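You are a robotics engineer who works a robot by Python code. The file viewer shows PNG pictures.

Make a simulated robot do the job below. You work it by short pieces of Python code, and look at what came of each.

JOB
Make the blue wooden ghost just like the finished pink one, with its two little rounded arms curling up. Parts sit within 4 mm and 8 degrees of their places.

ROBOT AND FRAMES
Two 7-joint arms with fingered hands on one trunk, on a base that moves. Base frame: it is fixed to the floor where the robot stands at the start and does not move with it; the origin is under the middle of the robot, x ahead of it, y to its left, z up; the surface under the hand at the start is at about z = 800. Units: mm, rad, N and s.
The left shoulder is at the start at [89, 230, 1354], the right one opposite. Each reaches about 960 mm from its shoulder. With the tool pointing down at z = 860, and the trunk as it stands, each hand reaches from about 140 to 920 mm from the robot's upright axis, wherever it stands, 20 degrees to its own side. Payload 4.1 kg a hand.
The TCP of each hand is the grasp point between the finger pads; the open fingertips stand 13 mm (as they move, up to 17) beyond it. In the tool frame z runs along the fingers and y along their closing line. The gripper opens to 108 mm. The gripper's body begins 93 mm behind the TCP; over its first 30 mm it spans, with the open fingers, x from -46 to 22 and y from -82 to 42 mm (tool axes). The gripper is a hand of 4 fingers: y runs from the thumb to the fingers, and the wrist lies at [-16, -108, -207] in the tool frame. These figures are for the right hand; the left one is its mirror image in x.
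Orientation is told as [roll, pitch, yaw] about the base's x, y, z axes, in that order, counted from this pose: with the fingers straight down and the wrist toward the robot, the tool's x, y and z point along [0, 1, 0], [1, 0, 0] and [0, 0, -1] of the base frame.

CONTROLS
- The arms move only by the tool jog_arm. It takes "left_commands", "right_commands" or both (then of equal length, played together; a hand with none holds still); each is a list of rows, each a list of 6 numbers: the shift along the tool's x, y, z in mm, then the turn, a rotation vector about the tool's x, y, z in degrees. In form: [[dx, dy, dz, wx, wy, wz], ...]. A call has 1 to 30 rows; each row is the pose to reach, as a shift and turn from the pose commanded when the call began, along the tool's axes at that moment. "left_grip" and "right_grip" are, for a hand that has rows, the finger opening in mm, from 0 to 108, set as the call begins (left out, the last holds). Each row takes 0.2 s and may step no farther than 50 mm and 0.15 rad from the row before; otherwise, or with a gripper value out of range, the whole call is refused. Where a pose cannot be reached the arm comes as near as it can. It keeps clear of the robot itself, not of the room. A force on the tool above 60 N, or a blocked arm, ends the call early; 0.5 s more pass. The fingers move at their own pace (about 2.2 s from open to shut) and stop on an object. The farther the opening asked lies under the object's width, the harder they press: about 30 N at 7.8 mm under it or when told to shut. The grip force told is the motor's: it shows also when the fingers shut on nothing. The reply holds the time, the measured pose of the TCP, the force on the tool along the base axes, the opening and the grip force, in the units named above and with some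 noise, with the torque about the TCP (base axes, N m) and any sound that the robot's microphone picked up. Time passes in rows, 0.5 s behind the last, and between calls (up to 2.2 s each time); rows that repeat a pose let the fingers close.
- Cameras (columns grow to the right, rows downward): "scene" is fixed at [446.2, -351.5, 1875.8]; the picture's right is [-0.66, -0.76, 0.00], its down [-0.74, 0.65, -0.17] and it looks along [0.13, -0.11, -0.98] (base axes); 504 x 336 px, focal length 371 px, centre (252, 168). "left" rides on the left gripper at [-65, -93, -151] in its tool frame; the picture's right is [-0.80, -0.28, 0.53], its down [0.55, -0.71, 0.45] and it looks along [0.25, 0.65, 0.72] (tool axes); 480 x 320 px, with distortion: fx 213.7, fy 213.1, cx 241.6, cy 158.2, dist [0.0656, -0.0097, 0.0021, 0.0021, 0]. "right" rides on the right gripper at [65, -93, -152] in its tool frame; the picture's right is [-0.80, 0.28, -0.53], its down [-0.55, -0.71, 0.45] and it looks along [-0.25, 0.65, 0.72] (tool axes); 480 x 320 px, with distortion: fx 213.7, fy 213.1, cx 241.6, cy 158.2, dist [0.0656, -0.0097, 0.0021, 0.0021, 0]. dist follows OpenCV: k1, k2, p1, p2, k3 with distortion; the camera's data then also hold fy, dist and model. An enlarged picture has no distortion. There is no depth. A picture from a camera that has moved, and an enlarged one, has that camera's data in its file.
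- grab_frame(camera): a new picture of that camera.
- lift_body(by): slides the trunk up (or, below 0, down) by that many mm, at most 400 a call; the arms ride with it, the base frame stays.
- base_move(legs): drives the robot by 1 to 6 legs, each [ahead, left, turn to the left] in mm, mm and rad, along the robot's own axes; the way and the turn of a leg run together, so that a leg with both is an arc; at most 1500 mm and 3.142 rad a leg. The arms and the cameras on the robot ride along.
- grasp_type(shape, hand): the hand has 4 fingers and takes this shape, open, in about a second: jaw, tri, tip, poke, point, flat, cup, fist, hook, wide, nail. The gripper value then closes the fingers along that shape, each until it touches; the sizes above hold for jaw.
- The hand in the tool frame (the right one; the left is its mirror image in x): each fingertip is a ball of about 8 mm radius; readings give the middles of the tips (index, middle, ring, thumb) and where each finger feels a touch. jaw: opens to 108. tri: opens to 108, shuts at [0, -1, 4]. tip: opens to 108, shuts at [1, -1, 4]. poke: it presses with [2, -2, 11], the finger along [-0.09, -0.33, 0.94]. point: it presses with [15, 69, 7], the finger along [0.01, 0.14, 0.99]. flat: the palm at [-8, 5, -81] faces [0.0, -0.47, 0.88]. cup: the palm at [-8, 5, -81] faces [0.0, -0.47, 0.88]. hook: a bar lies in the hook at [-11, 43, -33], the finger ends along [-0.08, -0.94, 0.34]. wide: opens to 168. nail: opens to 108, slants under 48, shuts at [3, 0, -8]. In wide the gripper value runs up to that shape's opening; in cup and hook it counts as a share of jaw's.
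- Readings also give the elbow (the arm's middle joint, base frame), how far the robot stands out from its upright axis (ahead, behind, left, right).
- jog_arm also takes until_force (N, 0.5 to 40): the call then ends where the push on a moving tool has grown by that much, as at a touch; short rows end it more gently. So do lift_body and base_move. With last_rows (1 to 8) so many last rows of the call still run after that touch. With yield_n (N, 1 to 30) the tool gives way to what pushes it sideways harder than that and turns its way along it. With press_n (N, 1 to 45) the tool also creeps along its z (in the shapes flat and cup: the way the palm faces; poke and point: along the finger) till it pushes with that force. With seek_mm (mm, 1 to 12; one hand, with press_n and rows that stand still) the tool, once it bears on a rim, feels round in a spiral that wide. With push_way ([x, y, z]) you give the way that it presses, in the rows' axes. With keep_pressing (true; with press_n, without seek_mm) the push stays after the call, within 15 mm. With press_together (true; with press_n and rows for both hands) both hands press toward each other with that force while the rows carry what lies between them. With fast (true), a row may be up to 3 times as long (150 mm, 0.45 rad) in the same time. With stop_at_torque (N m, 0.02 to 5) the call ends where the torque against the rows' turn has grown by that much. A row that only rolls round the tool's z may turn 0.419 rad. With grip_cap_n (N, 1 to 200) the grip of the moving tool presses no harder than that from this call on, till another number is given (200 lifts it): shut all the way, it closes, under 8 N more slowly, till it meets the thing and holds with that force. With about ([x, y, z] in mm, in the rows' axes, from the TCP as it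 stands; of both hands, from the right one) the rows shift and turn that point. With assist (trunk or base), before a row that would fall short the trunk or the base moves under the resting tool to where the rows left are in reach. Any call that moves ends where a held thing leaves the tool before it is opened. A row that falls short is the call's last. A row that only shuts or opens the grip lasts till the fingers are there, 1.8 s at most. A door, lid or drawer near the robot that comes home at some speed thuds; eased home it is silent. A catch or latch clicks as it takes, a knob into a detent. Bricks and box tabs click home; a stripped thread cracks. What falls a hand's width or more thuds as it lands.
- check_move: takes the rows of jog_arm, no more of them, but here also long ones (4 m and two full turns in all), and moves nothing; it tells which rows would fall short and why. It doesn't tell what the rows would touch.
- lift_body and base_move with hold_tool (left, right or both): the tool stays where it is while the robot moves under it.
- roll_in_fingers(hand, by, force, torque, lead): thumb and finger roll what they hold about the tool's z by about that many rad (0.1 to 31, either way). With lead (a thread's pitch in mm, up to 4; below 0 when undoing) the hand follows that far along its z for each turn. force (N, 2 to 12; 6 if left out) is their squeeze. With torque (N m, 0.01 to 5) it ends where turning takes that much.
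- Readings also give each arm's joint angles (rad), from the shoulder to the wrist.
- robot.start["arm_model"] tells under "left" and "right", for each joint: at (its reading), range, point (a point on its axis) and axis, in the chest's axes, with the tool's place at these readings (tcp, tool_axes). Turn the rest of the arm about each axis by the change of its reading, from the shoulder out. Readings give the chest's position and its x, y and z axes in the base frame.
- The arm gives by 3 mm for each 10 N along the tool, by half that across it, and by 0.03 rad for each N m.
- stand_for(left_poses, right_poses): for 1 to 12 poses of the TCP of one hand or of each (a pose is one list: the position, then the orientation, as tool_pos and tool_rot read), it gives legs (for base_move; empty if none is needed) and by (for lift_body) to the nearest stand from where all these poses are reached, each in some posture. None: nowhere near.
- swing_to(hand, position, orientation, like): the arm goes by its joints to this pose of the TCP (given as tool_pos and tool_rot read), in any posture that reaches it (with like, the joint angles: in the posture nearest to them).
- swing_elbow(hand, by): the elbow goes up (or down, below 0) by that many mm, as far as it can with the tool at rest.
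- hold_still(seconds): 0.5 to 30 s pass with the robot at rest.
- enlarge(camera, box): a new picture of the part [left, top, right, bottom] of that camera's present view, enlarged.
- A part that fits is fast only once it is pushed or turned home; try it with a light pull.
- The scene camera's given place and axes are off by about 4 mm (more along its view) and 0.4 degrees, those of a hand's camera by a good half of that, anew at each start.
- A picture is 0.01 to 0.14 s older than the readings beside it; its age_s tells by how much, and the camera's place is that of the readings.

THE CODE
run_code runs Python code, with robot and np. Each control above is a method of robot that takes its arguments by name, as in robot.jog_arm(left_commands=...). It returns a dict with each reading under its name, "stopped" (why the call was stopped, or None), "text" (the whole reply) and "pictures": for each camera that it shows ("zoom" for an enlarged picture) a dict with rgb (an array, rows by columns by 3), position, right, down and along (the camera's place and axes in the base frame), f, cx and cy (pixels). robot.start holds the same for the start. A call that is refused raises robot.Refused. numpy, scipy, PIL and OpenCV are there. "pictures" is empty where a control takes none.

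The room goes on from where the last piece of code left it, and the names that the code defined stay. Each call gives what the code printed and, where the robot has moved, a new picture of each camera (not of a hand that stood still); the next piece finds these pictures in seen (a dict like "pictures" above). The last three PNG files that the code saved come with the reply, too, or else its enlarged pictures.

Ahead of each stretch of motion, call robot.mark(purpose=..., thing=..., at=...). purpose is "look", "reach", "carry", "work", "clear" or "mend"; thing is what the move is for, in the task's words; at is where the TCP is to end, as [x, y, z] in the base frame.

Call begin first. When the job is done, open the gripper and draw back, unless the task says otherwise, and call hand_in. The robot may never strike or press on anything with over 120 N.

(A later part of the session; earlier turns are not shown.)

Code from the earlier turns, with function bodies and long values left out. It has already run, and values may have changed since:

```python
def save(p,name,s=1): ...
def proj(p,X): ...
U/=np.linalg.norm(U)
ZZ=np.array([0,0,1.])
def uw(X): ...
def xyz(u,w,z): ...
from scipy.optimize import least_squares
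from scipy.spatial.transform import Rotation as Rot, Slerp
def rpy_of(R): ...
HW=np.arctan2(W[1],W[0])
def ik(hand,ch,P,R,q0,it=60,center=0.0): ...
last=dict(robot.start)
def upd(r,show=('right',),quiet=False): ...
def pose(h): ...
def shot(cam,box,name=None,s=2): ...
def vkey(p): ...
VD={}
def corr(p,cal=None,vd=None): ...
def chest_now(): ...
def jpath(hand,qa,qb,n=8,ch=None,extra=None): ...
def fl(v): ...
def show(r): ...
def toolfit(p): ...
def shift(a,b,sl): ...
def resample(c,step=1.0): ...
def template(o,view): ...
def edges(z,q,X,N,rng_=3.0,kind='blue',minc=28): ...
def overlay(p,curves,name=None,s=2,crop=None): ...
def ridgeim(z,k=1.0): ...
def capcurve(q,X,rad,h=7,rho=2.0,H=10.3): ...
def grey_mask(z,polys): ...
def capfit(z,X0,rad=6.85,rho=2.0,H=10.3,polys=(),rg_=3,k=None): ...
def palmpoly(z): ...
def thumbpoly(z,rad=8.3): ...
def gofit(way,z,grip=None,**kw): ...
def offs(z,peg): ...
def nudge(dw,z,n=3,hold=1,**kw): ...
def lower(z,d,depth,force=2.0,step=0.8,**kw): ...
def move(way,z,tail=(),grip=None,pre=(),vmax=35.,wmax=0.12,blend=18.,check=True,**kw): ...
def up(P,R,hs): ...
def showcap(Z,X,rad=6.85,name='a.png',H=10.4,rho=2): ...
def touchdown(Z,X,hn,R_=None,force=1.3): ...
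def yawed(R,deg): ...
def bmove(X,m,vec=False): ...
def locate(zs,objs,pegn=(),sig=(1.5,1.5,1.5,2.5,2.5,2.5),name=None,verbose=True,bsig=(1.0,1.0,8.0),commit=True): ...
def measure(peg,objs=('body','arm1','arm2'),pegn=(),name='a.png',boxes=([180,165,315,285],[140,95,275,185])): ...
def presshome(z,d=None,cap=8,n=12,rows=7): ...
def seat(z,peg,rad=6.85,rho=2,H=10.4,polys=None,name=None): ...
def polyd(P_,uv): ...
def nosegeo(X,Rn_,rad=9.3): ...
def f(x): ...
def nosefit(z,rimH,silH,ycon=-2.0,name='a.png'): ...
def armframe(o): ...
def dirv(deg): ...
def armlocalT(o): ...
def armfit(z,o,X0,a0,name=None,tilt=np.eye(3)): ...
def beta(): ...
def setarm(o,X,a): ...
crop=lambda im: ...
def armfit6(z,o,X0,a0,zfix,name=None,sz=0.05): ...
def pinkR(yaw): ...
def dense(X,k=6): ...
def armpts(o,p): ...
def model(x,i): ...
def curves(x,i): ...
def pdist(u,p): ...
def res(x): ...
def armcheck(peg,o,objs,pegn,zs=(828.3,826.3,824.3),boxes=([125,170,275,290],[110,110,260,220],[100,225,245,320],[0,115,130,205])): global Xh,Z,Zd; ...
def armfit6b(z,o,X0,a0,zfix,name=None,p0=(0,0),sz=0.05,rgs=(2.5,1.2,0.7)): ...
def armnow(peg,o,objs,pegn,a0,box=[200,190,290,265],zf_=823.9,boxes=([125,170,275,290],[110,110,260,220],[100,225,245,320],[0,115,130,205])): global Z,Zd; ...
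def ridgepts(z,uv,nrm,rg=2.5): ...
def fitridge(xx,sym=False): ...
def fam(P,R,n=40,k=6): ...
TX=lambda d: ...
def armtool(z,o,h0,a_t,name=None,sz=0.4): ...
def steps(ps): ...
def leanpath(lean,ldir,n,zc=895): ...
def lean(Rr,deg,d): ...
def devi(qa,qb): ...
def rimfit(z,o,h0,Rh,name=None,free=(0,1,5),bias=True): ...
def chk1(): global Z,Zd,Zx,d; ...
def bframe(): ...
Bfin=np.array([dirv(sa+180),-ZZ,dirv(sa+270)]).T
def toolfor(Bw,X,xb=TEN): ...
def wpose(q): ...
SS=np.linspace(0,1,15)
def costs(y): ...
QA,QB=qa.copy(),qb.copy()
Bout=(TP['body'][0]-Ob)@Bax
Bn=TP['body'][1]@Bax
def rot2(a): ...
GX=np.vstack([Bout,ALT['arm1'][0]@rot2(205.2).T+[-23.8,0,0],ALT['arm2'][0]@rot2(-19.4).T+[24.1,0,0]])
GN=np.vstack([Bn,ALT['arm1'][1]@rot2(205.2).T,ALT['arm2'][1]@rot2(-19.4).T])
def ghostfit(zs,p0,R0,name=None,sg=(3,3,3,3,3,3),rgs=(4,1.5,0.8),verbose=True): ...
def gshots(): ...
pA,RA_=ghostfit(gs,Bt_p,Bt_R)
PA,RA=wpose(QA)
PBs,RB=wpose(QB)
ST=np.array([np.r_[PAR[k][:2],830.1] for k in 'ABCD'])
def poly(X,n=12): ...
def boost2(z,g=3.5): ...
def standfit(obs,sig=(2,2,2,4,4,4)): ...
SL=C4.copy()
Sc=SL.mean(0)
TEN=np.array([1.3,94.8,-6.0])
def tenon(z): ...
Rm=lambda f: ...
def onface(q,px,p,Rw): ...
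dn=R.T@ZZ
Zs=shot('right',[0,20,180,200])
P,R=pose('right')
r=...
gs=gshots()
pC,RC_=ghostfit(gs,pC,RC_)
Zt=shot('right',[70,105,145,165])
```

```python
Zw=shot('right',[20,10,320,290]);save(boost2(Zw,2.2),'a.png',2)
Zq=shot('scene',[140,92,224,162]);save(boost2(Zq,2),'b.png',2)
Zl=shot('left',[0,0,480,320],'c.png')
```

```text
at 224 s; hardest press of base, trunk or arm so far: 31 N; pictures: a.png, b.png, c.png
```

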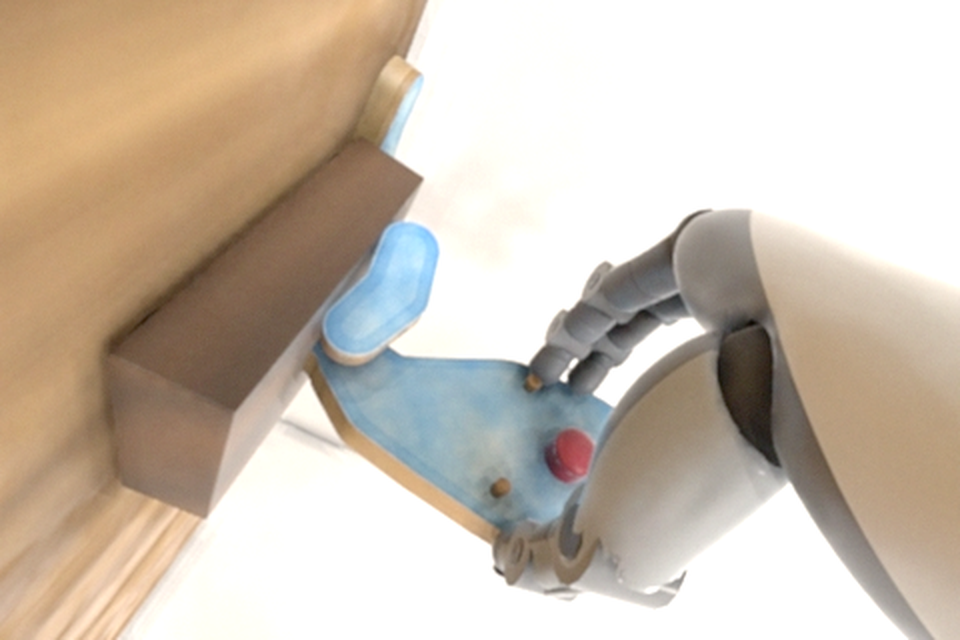

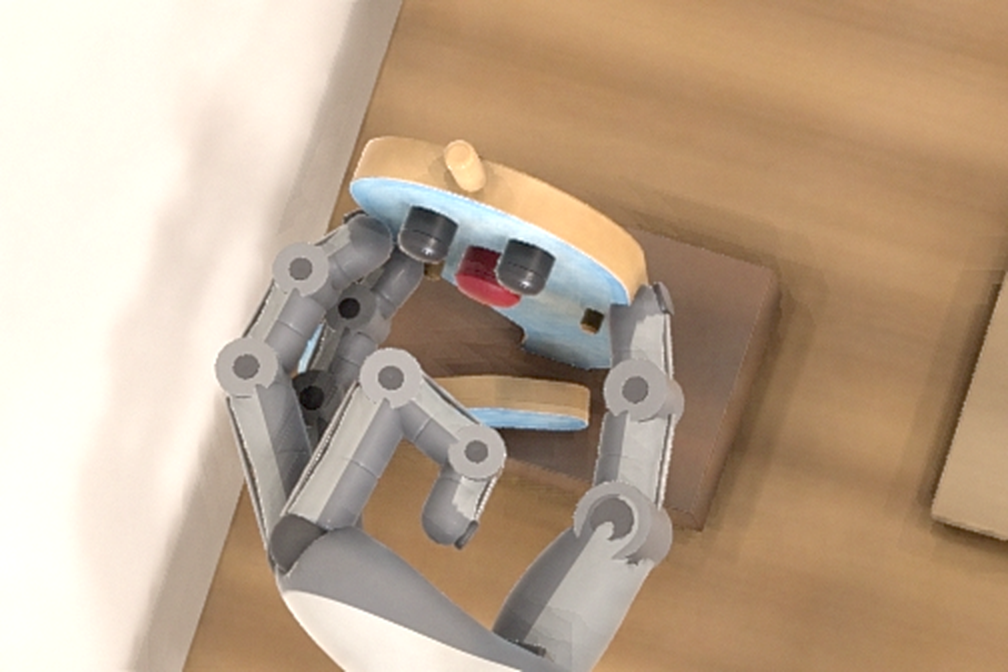

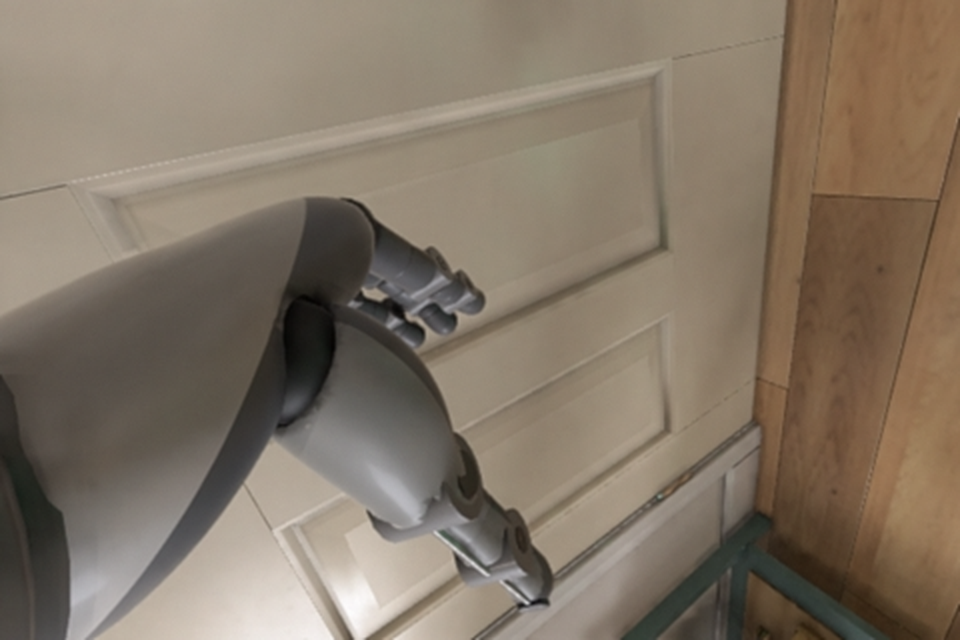

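```python
GX0,GN0=GX.copy(),GN.copy();GX,GN=Bout.copy(),Bn.copy()
P,R=toolfit(Zw);q=corr(Zw);qs=corr(Zq)
# coarse pose from clicked features, both cameras
ob=[(q,(533,382),[24,0,4.7]),(q,(501,486),[-24,0,4.7]),(q,(574,452),[1,-23,10.3]),(qs,(458,152),[1.3,-96.8,-6]),(qs,(591,327),[-24,0,4.7]),(qs,(427,245),[14.9,-47,9.5]),(qs,(524,279),[-13,-47,9.5]),(qs,(487,290),[1,-23,10]),(qs,(523,345),[12.4,75,0]),(q,(352,424),[-29,40,0])]
def gp(x): Rw=Bfin@Rot.from_rotvec(np.radians(x[3:])).as_matrix();return Sc-[0,0,20]+x[:3]-Rw@TEN,Rw
def f(x):
    p,Rw=gp(x);return np.concatenate([(proj(c,(p+Rw@np.array(X,float))[None])[0]-np.array(px)/2.)*np.linalg.norm(c['position']-p)/c['f'] for c,px,X in ob])
s=least_squares(f,np.zeros(6),loss='soft_l1');print(uw(s.x[:3]),s.x[3:],s.fun.round(1));p,Rw=gp(s.x)
gs=[shot('right',[120,130,290,270])];pC,RC_=ghostfit(gs,R.T@(p-P),R.T@Rw,'a.png',rgs=(2.5,1.5,0.8));tenon(gs[0])
pw_,Rw=P+R@pC,R@RC_
print('tips in ghost',[((P+R@np.array(t)-pw_)@Rw).round(1) for t in last['right_fingertips']])
# stand
def stp(x): Rs=Rot.from_rotvec(np.radians(x[3:])).as_matrix();return lambda X:(np.array(X)-Sc)@Rs.T+Sc+x[:3]
dz=np.array([0,0,25.3])
ob2=[(q,(423,178),ST[0]),(q,(362,138),ST[0]-dz),(q,(234,412),ST[3]),(q,(108,352),ST[3]-dz),(q,(206,517),ST[2]),(q,(122,484),ST[2]-dz),(qs,(772,262),ST[2]),(qs,(701,531),ST[3]-dz)]
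s2=least_squares(lambda x:np.concatenate([(proj(c,stp(x)(X)[None])[0]-np.array(px)/2.)*np.linalg.norm(c['position']-X)/c['f'] for c,px,X in ob2]),np.zeros(6),loss='soft_l1');print('stand',uw(s2.x[:3]),uw(s2.x[3:]),s2.fun.round(1))
```

```text
[-4.97  4.12 -1.32] [ 0.78  6.29 -1.53] [-1.6  0.7 -2.3  0.3 -0.7 -0.2  0.7 -0.5 -0.4 -0.  -0.8  0.8 -0.8  0.4 -0.1  0.6 -2.   0.1  9.8  9.3]
ghostfit n 159 med px 0.12 shift [-1.91 -0.25  5.55] rot [0.12 0.08 0.85] tenon in tool [105.52  -3.71  10.74]
tenon - slot [ -1.44  -1.99 -21.07] pitch,yaw,roll err [ 0.95  6.36 -0.69]
tips in ghost [array([36.1, -2.7,  4.1]), array([ 40. , -19.7,   3.8]), array([-13.2, -38. ,  72.7]), array([-34.6, -13.1,  -3.4])]
stand [-4.1   3.74 -1.35] [ 0.    0.27 -4.41] [-0.3  1.2 -1.   0.6 -0.8  0.3  0.3  0.9 -0.2 -0.3  0.8 -0.7 -0.8  3.  -0.4  0.7]
at 224 s; hardest press of base, trunk or arm so far: 31 N; pictures: a.png
```

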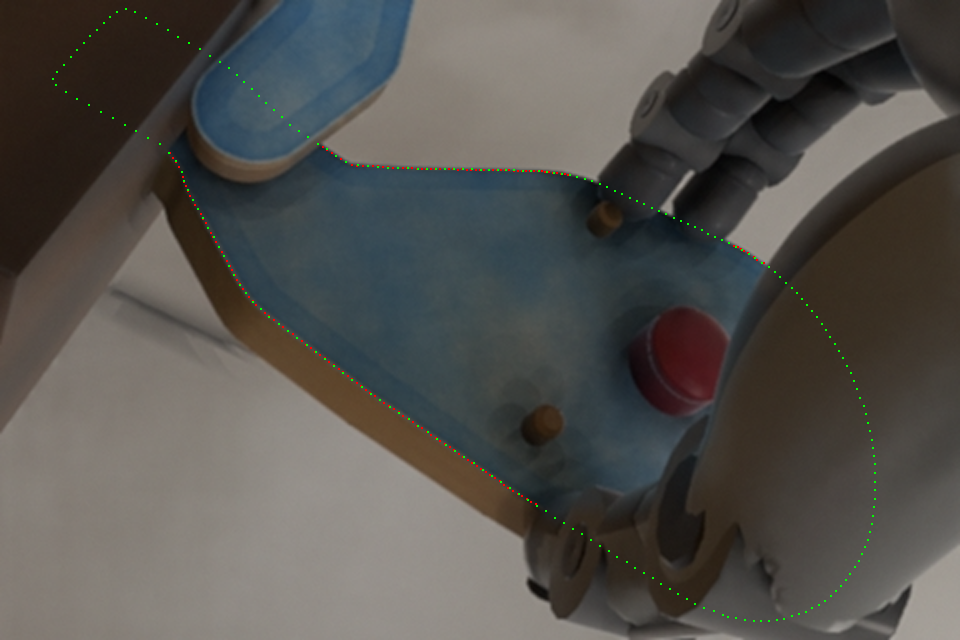

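```python
def worldfit(zs,p0,R0,X_=None,N_=None,names=(),rgs=(3,1.5,0.8),sg=(5,5,5,4,4,4),piv=np.array([1.3,20,-6.]),vs=(1.5,1.5,1.5,2.5,2.5,2.5),commit=True):
    X_=GX if X_ is None else X_;N_=GN if N_ is None else N_
    hv=[z for z in zs if z['cam']!='scene'];k=vkey(hv[0]) if hv else None;x=np.zeros(13)
    if hv: x[7:]=VD.get(k,np.zeros(6))
    def tf(x): Rr=R0@Rot.from_rotvec(np.radians(x[3:6])).as_matrix();return p0+R0@(piv+x[:3])-Rr@piv,Rr
    def geo(x): p,Rr=tf(x);return (X_+N_*x[6])@Rr.T+p,N_@Rr.T,Rr[:,2]
    cq=lambda z,x:corr(z) if z['cam']=='scene' else corr(z,vd={k:x[7:]})
    for rg in rgs:
        dat=[]
        for z in zs:
            X,N,n=geo(x);uv,ix=edges(z,cq(z,x),X,N,rg*(2.5 if z['cam']=='scene' and abs(n[2])<0.5 else 1))
            if len(ix): dat.append((z,uv,ix))
        def f(x):
            o=[];X0,N0,n=geo(x)
            for z,uv,ix in dat:
                q=cq(z,x);X=X0[ix];N=N0[ix];u=proj(q,X);t=proj(q,X+np.cross(n,N)*0.1)-u;t/=np.linalg.norm(t,axis=1)[:,None]
                o.append(((uv-u)*np.c_[t[:,1],-t[:,0]]).sum(1)/0.7)
            return np.concatenate(o+[x[:6]/sg,[(x[6]+0.1)/0.1],x[7:]/vs])
        s=least_squares(f,x,loss='cauchy',f_scale=1 if rg<2 else 5);x=s.x
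    if hv and commit: VD[k]=x[7:].copy()
    print('worldfit n',[len(d[2]) for d in dat],'med px %.2f'%(np.median(abs(s.fun))*.7),'shift',x[:3].round(2),'rot',x[3:6].round(2),'view',x[7:].round(1))
    for (z,uv,ix),nm in zip(dat,names): overlay(boost2(z,1.8),[(uv,(255,0,0)),proj(cq(z,x),geo(x)[0][::2])],nm,2)
    return tf(x)
Zq=shot('scene',[162,102,204,134]);pw_,Rw=worldfit([gs[0],Zq],p,gp(s.x)[1],names=('a.png','b.png'))
def report(pw_,Rw): print('tenon - old slot',uw(pw_+Rw@TEN-Sc),'pitch,yaw,roll',np.degrees(Rot.from_matrix(Bfin.T@Rw).as_rotvec()).round(2))
report(pw_,Rw);P,R=toolfit(gs[0]);print('tips in ghost',[((P+R@np.array(t)-pw_)@Rw).round(1) for t in last['right_fingertips']])
```

```text
worldfit n [156, 156] med px 0.16 shift [-1.12 -1.56  0.29] rot [-0.35  0.27  0.66] view [-0.4  1.7  1.2 -0.9 -0.7 -0.9]
tenon - old slot [ -2.94   4.16 -19.8 ] pitch,yaw,roll [ 0.47  6.55 -0.86]
tips in ghost [array([33.9, -2.2,  7.4]), array([ 37.8, -19.2,   6.9]), array([-15.4, -38.2,  75.5]), array([-36.8, -12.8,  -0.4])]
at 224 s; hardest press of base, trunk or arm so far: 31 N; pictures: a.png, b.png
```

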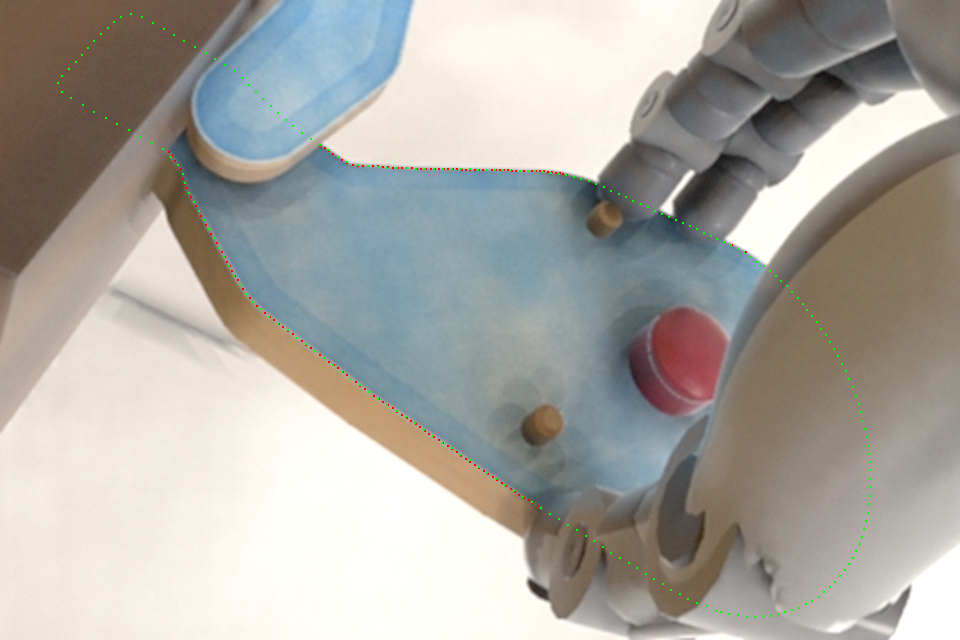

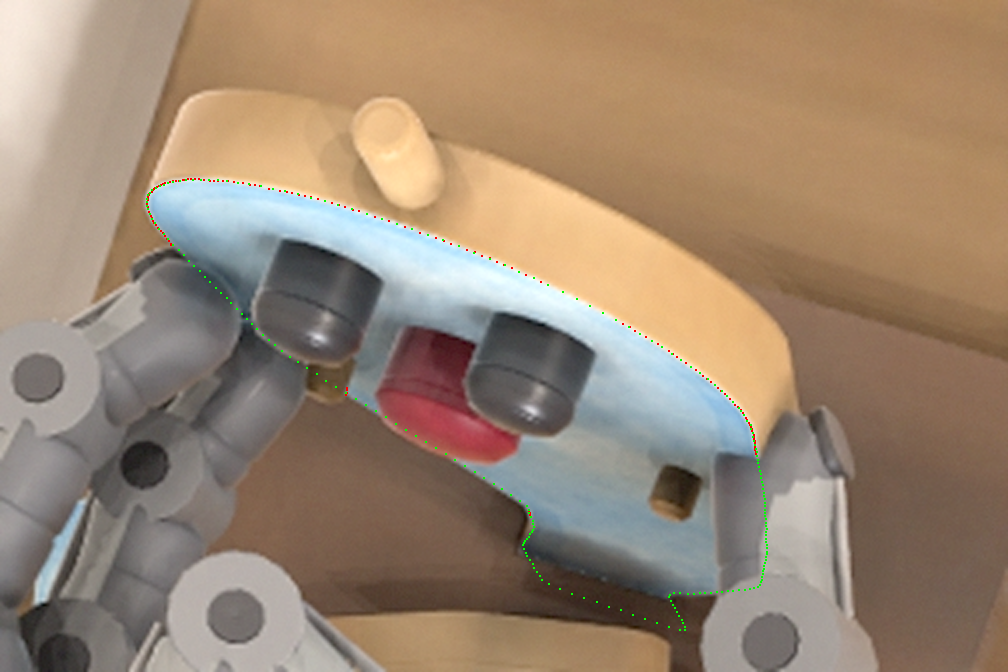

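```python
Bt_p,Bt_R=pA.copy(),RA_.copy()
Z=gs[0];P,R=toolfit(Z)
Rg=Rw@Bt_R.T;Gg=pw_-Rg@Bt_p;print(uw(P),uw(Gg),(Gg-P)@R)
robot.mark(purpose='mend',thing='blue ghost body',at=fl(Gg))
Rm=lambda f:Slerp([0,1],Rot.from_matrix(np.array([R,Rg])))(f).as_matrix();bk=-R[:,2]
pre=[(P+bk*1+[0,0,1.5],R),(P+bk*2+[0,0,2.5],R),(P+bk*2.5+[0,0,5],R),(P+bk*2.5+[0,0,10],R),(P+bk*2+[0,0,17],Rm(.1))]
P1=pre[-1][0];pre+=[(P1+(Gg-P1)*f,Rm(.1+.9*f)) for f in (0.3,0.6,0.85,0.97,1)]
r=move([],Z,pre=pre,grip=96);print(r['right_fingertips'],r.get('right_touch'))
gs=[shot('right',[70,105,280,290])];Zq=shot('scene',[162,102,204,134]);pw_,Rw=worldfit([gs[0],Zq],pw_,Rw,names=('a.png','b.png'));report(pw_,Rw)
P,R=toolfit(gs[0]);print('tips in ghost',[((P+R@np.array(t)-pw_)@Rw).round(1) for t in last['right_fingertips']])
```

```text
[-423.41  769.69  915.68] [-425.2   777.9   944.61] [-29.04   2.74   7.55]
t 226.2 stopped: None
  right uwz [-425.64  777.65  940.4 ] rp [-89.32  -4.07] psi 85.6 F [-0.36  0.01 -0.7 ] M [-0.    0.01  0.02] w 97.3 gf 0.0
   q [ 1.03  0.23 -1.61  1.35 -0.48 -1.69  0.47] elb [ -60.  744. 1040.]
  extra {"right joints allow a turn about the tool's z of": [1.396, -2.269], 'hardest press of base, trunk or arm so far': '31 N', 'stops so far': 2}
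   cam-tool uwz [-425.36  777.6   940.81] rp [-89.39  -3.94] psi 85.61 tips [9.7, 55.4, 5.2] [-7.3, -54.5, 3.3]
[[9.7, 55.4, 5.2], [-8.5, 56.6, 3.5], [-27.2, -7.0, -59.2], [-7.3, -54.5, 3.3]] None
worldfit n [223, 200] med px 0.15 shift [1.15 0.53 0.46] rot [-0.48 -0.08  0.82] view [-0.   0.9  1.5 -2.2 -0.7  1.1]
tenon - old slot [ -3.03   4.33 -20.33] pitch,yaw,roll [ 0.04  6.47 -0.02]
tips in ghost [array([ 55. , -31.3,  -8.6]), array([ 55. , -49.5,  -7.1]), array([ -9.7, -64.4,  55.5]), array([-55.8, -40.6,  -6.6])]
at 226 s; hardest press of base, trunk or arm so far: 31 N; pictures: scene, right, a.png, b.png
```

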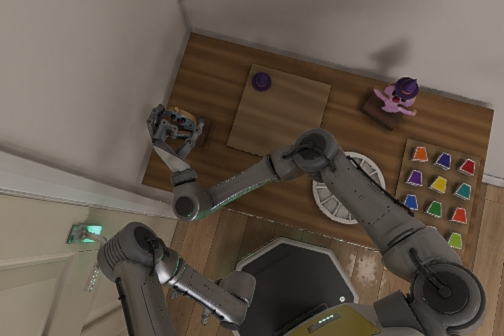

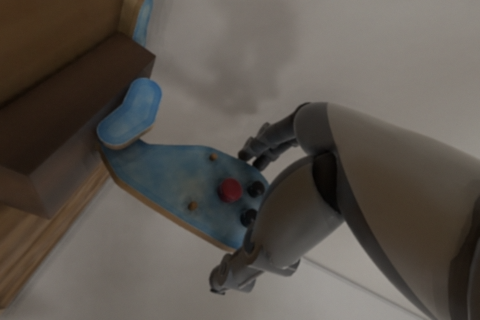

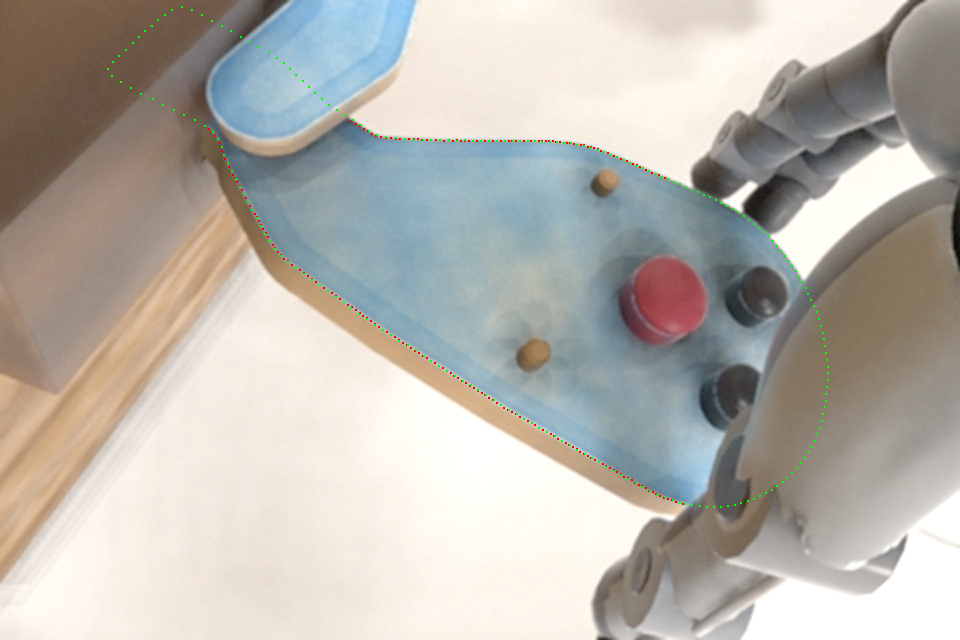

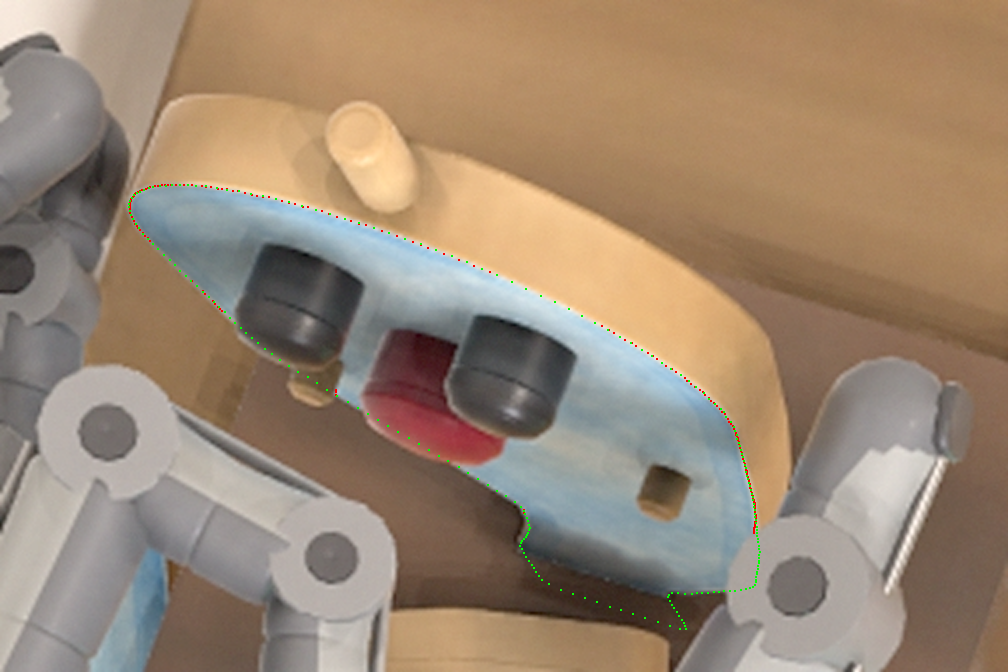

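```python
Z=gs[0];P,R=toolfit(Z);E=P-2.2*R[:,2]+[0,0,1.2]-0.8*U
r=move([],Z,pre=[((P+E)/2,R)]+[(E,R)]*8,grip=0,grip_cap_n=12,check=False);print(r['right_fingertips'],r.get('right_touch'))
gs=[shot('right',[70,105,280,290])];Zq=shot('scene',[162,102,204,134]);pw_,Rw=worldfit([gs[0],Zq],pw_,Rw,names=('a.png','b.png'));report(pw_,Rw)
P,R=toolfit(gs[0]);print('tips in ghost',[((P+R@np.array(t)-pw_)@Rw).round(1) for t in last['right_fingertips']])
Bt_p,Bt_R=R.T@(pw_-P),R.T@Rw;print(Bt_p,np.degrees(Rot.from_matrix(Bt_R).as_euler('xyz')))
ch=chest_now()
```

```text
t 228.5 stopped: None
  right uwz [-426.35  775.22  941.5 ] rp [-89.32  -4.01] psi 85.6 F [-0.85 -0.87 -0.1 ] M [-0.05 -0.05  0.01] w 73.6 gf 12.0
   q [ 1.04  0.23 -1.61  1.35 -0.48 -1.69  0.47] elb [ -61.  740. 1039.]
  extra {'left_mean force': [0.08, 0.06, 0.07], 'right_mean force': [-0.23, -0.06, 0.34], 'right_touch': [[7.6, 38.4, 5.0], [-7.7, 37.8, 4.7], None, [-4.0, -39.0, 2.7]], "right joints allow a turn about the tool's z of": [1.222, -2.269], 'hardest press of base, trunk or arm so far': '31 N', 'stops so far': 2}
   cam-tool uwz [-427.77  775.52  942.58] rp [-89.41  -3.88] psi 85.58 tips [9.2, 45.1, 2.8] [-4.9, -45.4, 3.7]
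[[9.2, 45.1, 2.8], [-9.3, 43.2, 4.2], [-27.2, -5.5, -69.3], [-4.9, -45.4, 3.7]] [[7.6, 38.4, 5.0], [-7.7, 37.8, 4.7], None, [-4.0, -39.0, 2.7]]
worldfit n [203, 109] med px 0.15 shift [-0.42  0.31  0.23] rot [-0.35 -0.37 -0.84] view [-1.5  1.1  2.5 -2.5 -0.4  0.6]
tenon - old slot [ -3.69   4.61 -20.63] pitch,yaw,roll [-0.36  6.1  -0.83]
tips in ghost [array([ 48.3, -31.6,  -6.4]), array([ 45.4, -50. ,  -8.1]), array([ -3.5, -66.4,  65.6]), array([-42.8, -40.8,  -6.6])]
[38.26 -4.95 -2.66] [179.1    0.56  86.88]
at 228 s; hardest press of base, trunk or arm so far: 31 N; pictures: scene, right, a.png, b.png
```

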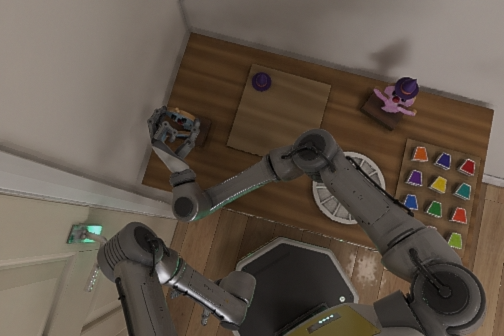

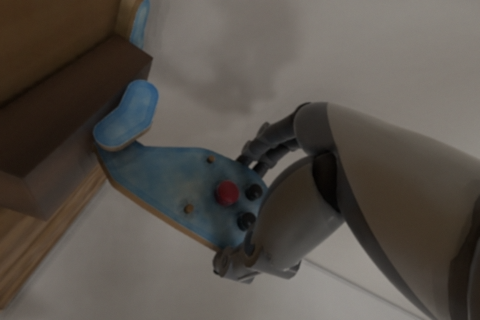

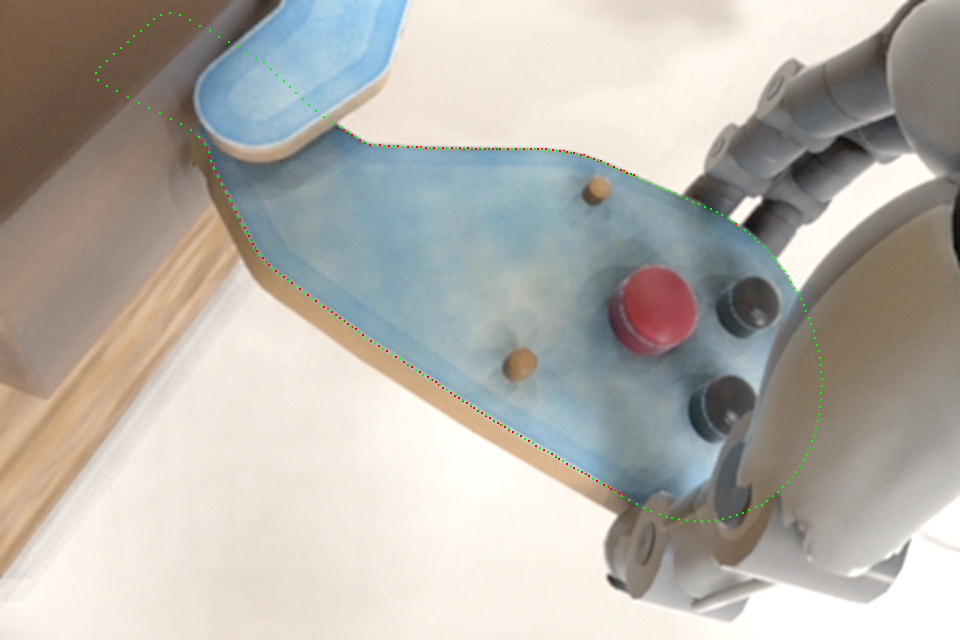

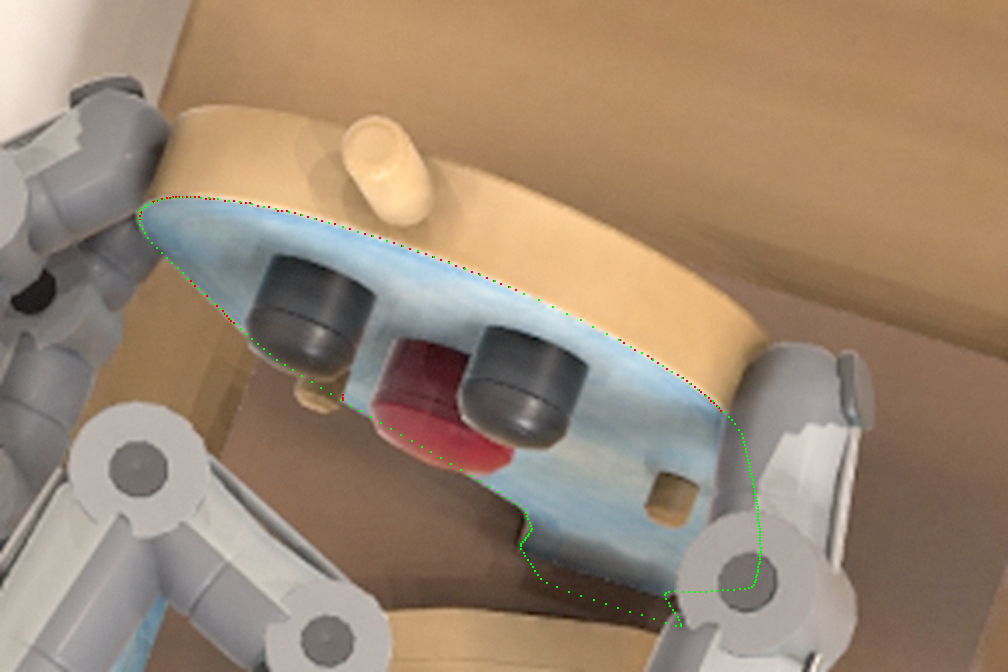

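```python
ex=[Bt_R@v+Bt_p for v in (TEN,[1.3,-97,-6.6],[41,-37,0],[-39,-37,0])];EX=np.array(ex+[[0,70,0],[0,-65,0],[-51,78,-90],[25,78,-90],[65,-93,-152],[-16,-108,-207]])
Z=gs[0];P,R=toolfit(Z)
robot.mark(purpose='mend',thing='blue ghost body',at=fl(xyz(-128,862,822)))
r=move([(P+[0,0,56],R),(PBs+[0,0,10],RB)],Z,pre=up(P,R,[2,6,12,19,27]),vmax=18.,wmax=0.09,blend=12.)
assert r is not None and r['stopped'] is None
print(r['right_fingertips'],r.get('right_touch'))
ch=chest_now();qa=np.array(last['right_joint angles']);qb,e,_=ik('right',ch,PA,RA,QA,50)
XX=np.array([uw(EX@wpose(qa+(qb-qa)*s)[1].T+wpose(qa+(qb-qa)*s)[0]) for s in SS]);print(devi(qa,qb),'min u',XX[...,0].min(),'min z',XX[...,2].min())
jpath('right',qa,qb,6,extra=ex[:2])
gs=gshots();pC,RC_=ghostfit(gs,Bt_p,Bt_R)
Zs=shot('right',[0,0,150,140]);save(boost2(Zs,2),'a.png',2)
Zq=shot('scene',[145,100,220,160]);save(boost2(Zq,2),'b.png',2)
```

```text
t 231.8 stopped: None
  right uwz [-380.29  766.8  1016.  ] rp [-93.11  -1.89] psi 109.4 F [ 0.78  0.07 -0.6 ] M [-0.02  0.03  0.01] w 72.8 gf 11.7
   q [ 1.1   0.59 -1.69  1.86 -0.63 -1.48  0.4 ] elb [  21.  835. 1103.]
  extra {'right_touch': [[9.1, 38.4, 5.4], [-8.5, 38.2, 4.3], None, [-3.8, -39.4, 2.8]], "right joints allow a turn about the tool's z of": [2.793, -2.269], 'hardest press of base, trunk or arm so far': '31 N', 'stops so far': 2}
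   cam-tool uwz [-380.59  766.82 1016.58] rp [-93.14  -1.8 ] psi 109.28 tips [10.0, 44.2, 4.3] [-4.9, -45.4, 3.7]
[[10.0, 44.2, 4.3], [-9.3, 43.2, 4.2], [-27.7, -5.7, -70.8], [-4.9, -45.4, 3.7]] [[9.1, 38.4, 5.4], [-8.5, 38.2, 4.3], None, [-3.8, -39.4, 2.8]]
(np.float64(57.0), np.float64(931.0)) min u -471.011334181986 min z 880.5346300728403
0.00 tcp [-380.  762. 1018.] elb [  18.  833. 1102.] wr [-209.  602. 1019.] cam [-245.  652.  942.] z [-0.33  0.94  0.06] [-380.  775.  886.] [-379.  761. 1077.]
0.17 tcp [-417.  745. 1033.] elb [  44.  855. 1133.] wr [-202.  652. 1036.] cam [-247.  701.  962.] z [-0.64  0.76  0.14] [-410.  782.  905.] [-421.  734. 1091.]
0.33 tcp [-423.  725. 1028.] elb [  73.  873. 1164.] wr [-192.  701. 1056.] cam [-240.  750.  985.] z [-0.86  0.49  0.15] [-411.  791.  912.] [-430.  700. 1081.]
0.50 tcp [-396.  719. 1002.] elb [ 104.  885. 1195.] wr [-177.  747. 1080.] cam [-224.  799. 1009.] z [-0.98  0.2   0.02] [-384.  812.  907.] [-405.  681. 1045.]
0.67 tcp [-336.  739.  964.] elb [ 136.  892. 1225.] wr [-158.  791. 1106.] cam [-199.  848. 1037.] z [-0.97 -0.01 -0.22] [-327.  854.  896.] [-345.  690.  995.]
0.83 tcp [-248.  788.  936.] elb [ 170.  893. 1254.] wr [-134.  832. 1135.] cam [-164.  897. 1067.] z [-0.84 -0.11 -0.54] [-243.  915.  895.] [-254.  733.  953.]
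1.00 tcp [-135.  854.  935.] elb [ 206.  890. 1281.] wr [-105.  869. 1167.] cam [-118.  943. 1102.] z [-0.57 -0.08 -0.82] [-134.  985.  917.] [-139.  795.  941.]
ghostfit n 634 med px 0.17 shift [ 0.32  0.41 -0.46] rot [-0.07  0.3   0.1 ] tenon in tool [133.28  -8.68   5.46]
at 232 s; hardest press of base, trunk or arm so far: 31 N; pictures: scene, right, a.png, b.png
```

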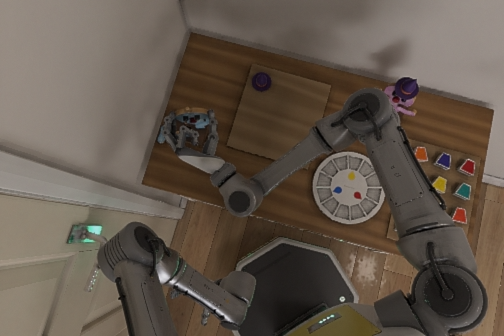

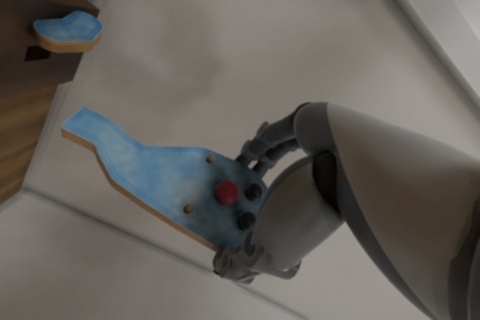

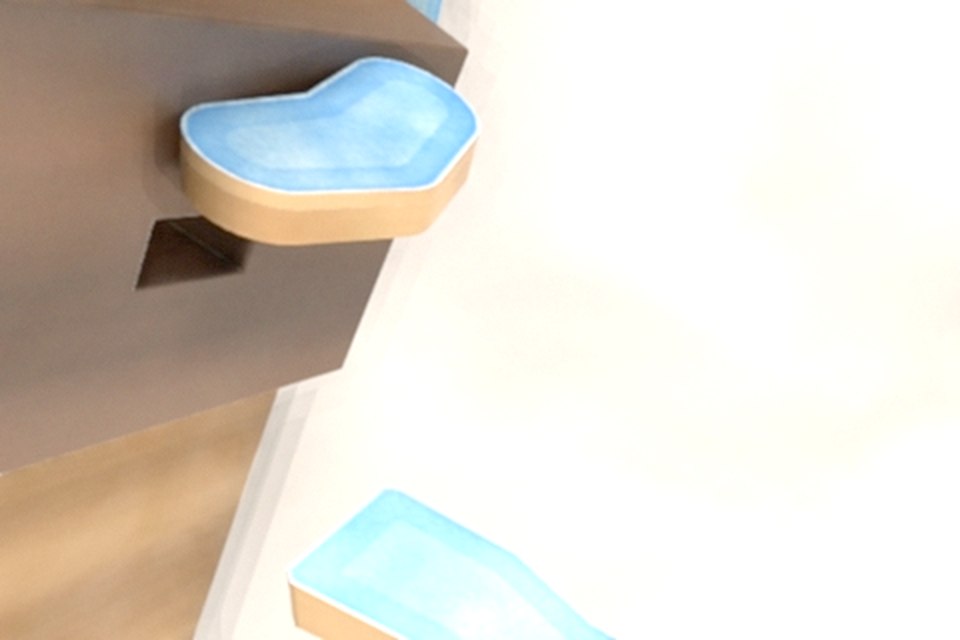

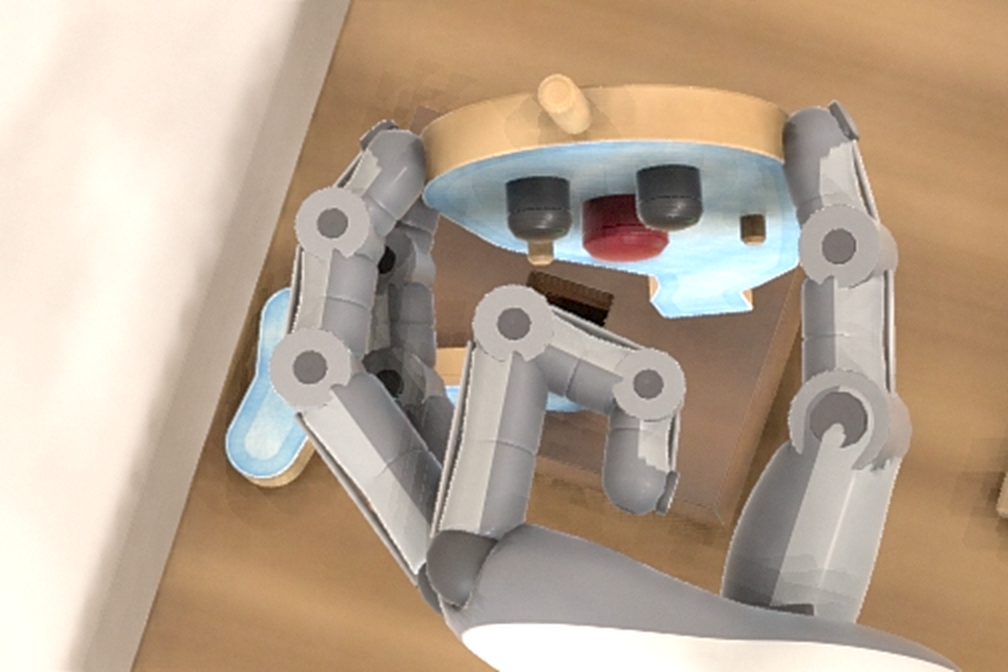

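```python
ZsA=Zs
r=upd(robot.swing_to(hand='right',position=fl(PA),orientation=fl(rpy_of(RA)),like=fl(qb)));print(r['right_fingertips'],r.get('right_touch'))
gs=gshots();pC,RC_=ghostfit(gs,pC,RC_)
Zq=shot('scene',[145,100,220,160]);save(boost2(Zq,2),'b.png',2)
Zq2=shot('scene',[152,115,200,150]);save(boost2(Zq2,2),'a.png',2)
```

```text
t 235.8 stopped: None
  right uwz [-133.63  854.8   934.2 ] rp [-10.31  34.21] psi -100.2 F [ 0.33 -0.23 -0.4 ] M [-0.05 -0.02  0.  ] w 72.8 gf 12.2
   q [ 1.33  1.27 -1.56  1.77 -1.36  1.24 -0.01] elb [ 213.  894. 1274.]
  extra {'right_touch': [[9.2, 38.0, 5.2], [-8.4, 39.2, 3.5], None, [-4.6, -39.3, 3.3]], 'hardest press of base, trunk or arm so far': '31 N', 'stops so far': 2}
[[10.0, 44.2, 4.3], [-9.8, 43.0, 3.5], [-27.7, -5.7, -70.8], [-4.9, -45.4, 3.7]] [[9.2, 38.0, 5.2], [-8.4, 39.2, 3.5], None, [-4.6, -39.3, 3.3]]
ghostfit n 769 med px 0.15 shift [ 0.28 -0.33 -0.22] rot [-2.79 -0.3  -0.27] tenon in tool [132.68  -7.66  12.32]
at 236 s; hardest press of base, trunk or arm so far: 31 N; pictures: scene, right, b.png, a.png
```

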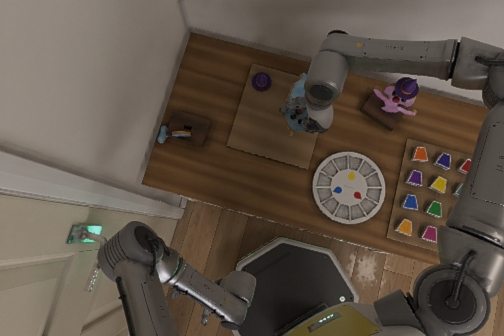

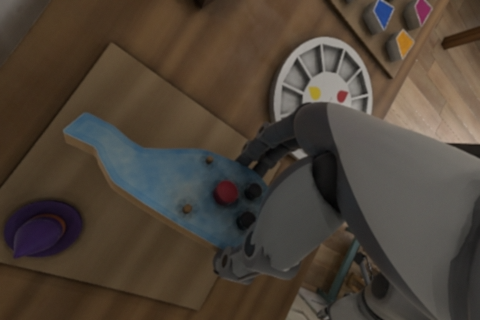

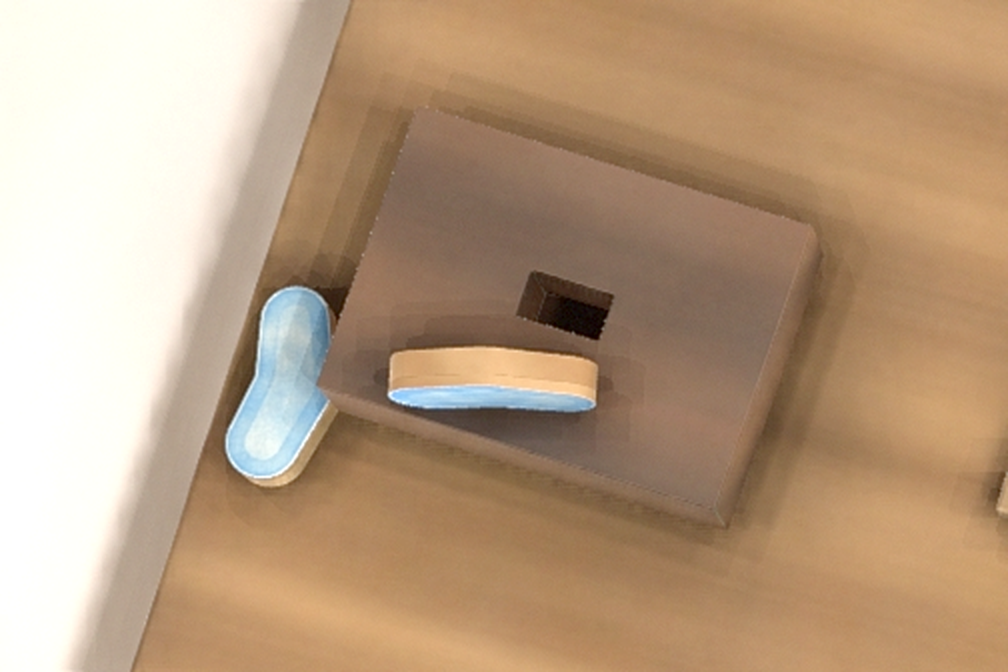

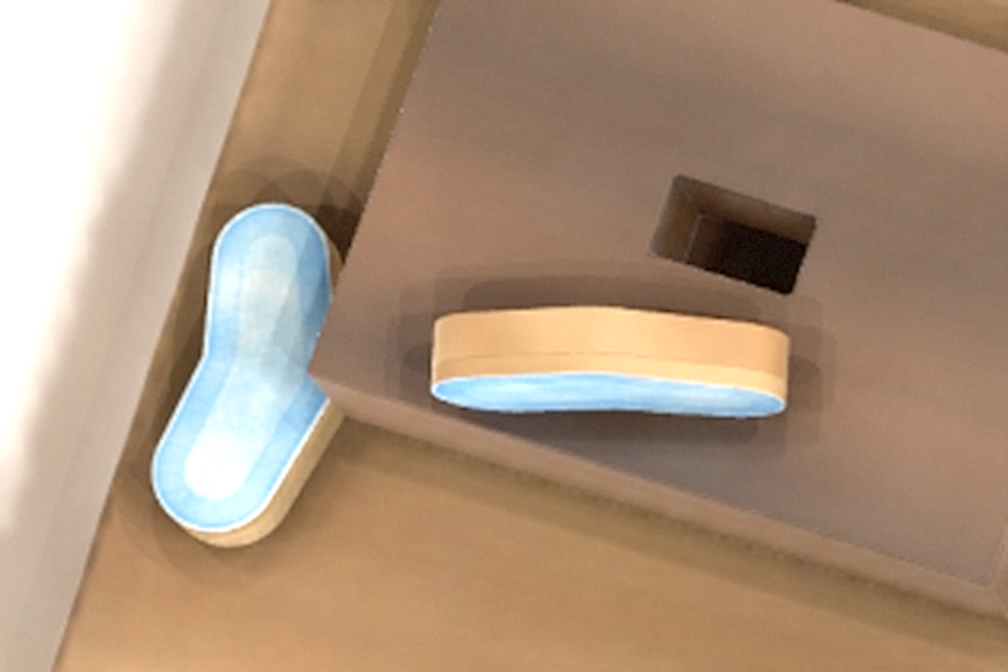

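```python
Bt_p,Bt_R=pC,RC_;Z=gs[0];P,R=toolfit(Z)
Bl=np.array([dirv(-3),dirv(87),ZZ]).T@Rot.from_euler('x',-1.2,degrees=True).as_matrix()
Rg=Bl@Bt_R.T;Gg=xyz(-131,862,822.5)
print(np.degrees(rpy_of(Rg)-[0,0,HW]),'tenon back z',(Gg+Rg@(Bt_R@[1.3,94.8,-12]+Bt_p))[2],'head back z',(Gg+Rg@(Bt_R@[1.3,-76,-12]+Bt_p))[2])
robot.mark(purpose='mend',thing='blue ghost body',at=fl(Gg))
r=move([(Gg+[0,0,42],Rg),(Gg+[0,0,18],Rg)],Z,tail=up(Gg,Rg,[13,10]),vmax=26.,wmax=0.11,blend=14.)
Z=shot('right',[50,95,270,285]);P,R=toolfit(Z);print(uw(P))
r=move([],Z,pre=up(Gg,Rg,[7,5,3.5,2.3,1.3,0.4,-0.5,-1.3,-2.1,-3]),check=False,until_force=3);print(r['right_fingertips'],r.get('right_touch'))
Z=shot('right',[50,95,270,285],'a.png')
```

```text
[  2.53   0.69 -95.93] tenon back z 810.1463649775286 head back z 813.723330293606
t 239.3 stopped: None
  right uwz [-130.04  861.43  830.5 ] rp [2.75 0.52] psi -96.1 F [ 0.18  0.97 -0.2 ] M [-0.03  0.01  0.  ] w 72.7 gf 11.2
   q [ 1.36  0.8  -1.78  1.33 -1.44  1.64  0.11] elb [  46.  874. 1212.]
  extra {'right_touch': [[8.9, 39.0, 5.1], [-7.7, 39.2, 3.8], None, [-3.8, -39.2, 3.3]], "right joints allow a turn about the tool's z of": [2.793, -4.189], 'hardest press of base, trunk or arm so far': '31 N', 'stops so far': 2}
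   cam-tool uwz [-131.18  859.8   831.66] rp [2.72 0.52] psi -95.93 tips [10.0, 44.2, 4.3] [-4.9, -45.4, 3.7]
[-131.18  859.8   831.66]
t 241.6 stopped: stopped in row 9 (right hand): the force on the tool changed by as much as was asked; the commanded pose now lies on the row's line, as far along as the tool got
  right uwz [-128.45  863.37  821.8 ] rp [2.75 0.4 ] psi -96.1 F [ 0.19 -0.25  0.2 ] M [-0.05 -0.05 -0.04] w 72.4 gf 12.1
   q [ 1.34  0.79 -1.78  1.31 -1.45  1.63  0.1 ] elb [  40.  871. 1206.]
  extra {'right_touch': [[9.6, 38.6, 5.1], [-8.5, 39.9, 4.7], None, [-4.3, -38.9, 2.9]], "right joints allow a turn about the tool's z of": [2.793, -4.189], 'hardest press of base, trunk or arm so far': '31 N', 'stops so far': 2, 'stopped in row 9 (right hand)': "the force on the tool changed by as much as was asked; the commanded pose now lies on the row's line, as far along as the tool got"}
   cam-tool uwz [-129.98  862.03  822.05] rp [2.72 0.46] psi -95.97 tips [10.0, 44.2, 4.3] [-4.9, -45.4, 3.7]
[[10.0, 44.2, 4.3], [-8.8, 42.6, 4.4], [-27.7, -5.7, -70.8], [-4.9, -45.4, 3.7]] [[9.6, 38.6, 5.1], [-8.5, 39.9, 4.7], None, [-4.3, -38.9, 2.9]]
at 242 s; hardest press of base, trunk or arm so far: 31 N; pictures: scene, right, a.png
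```

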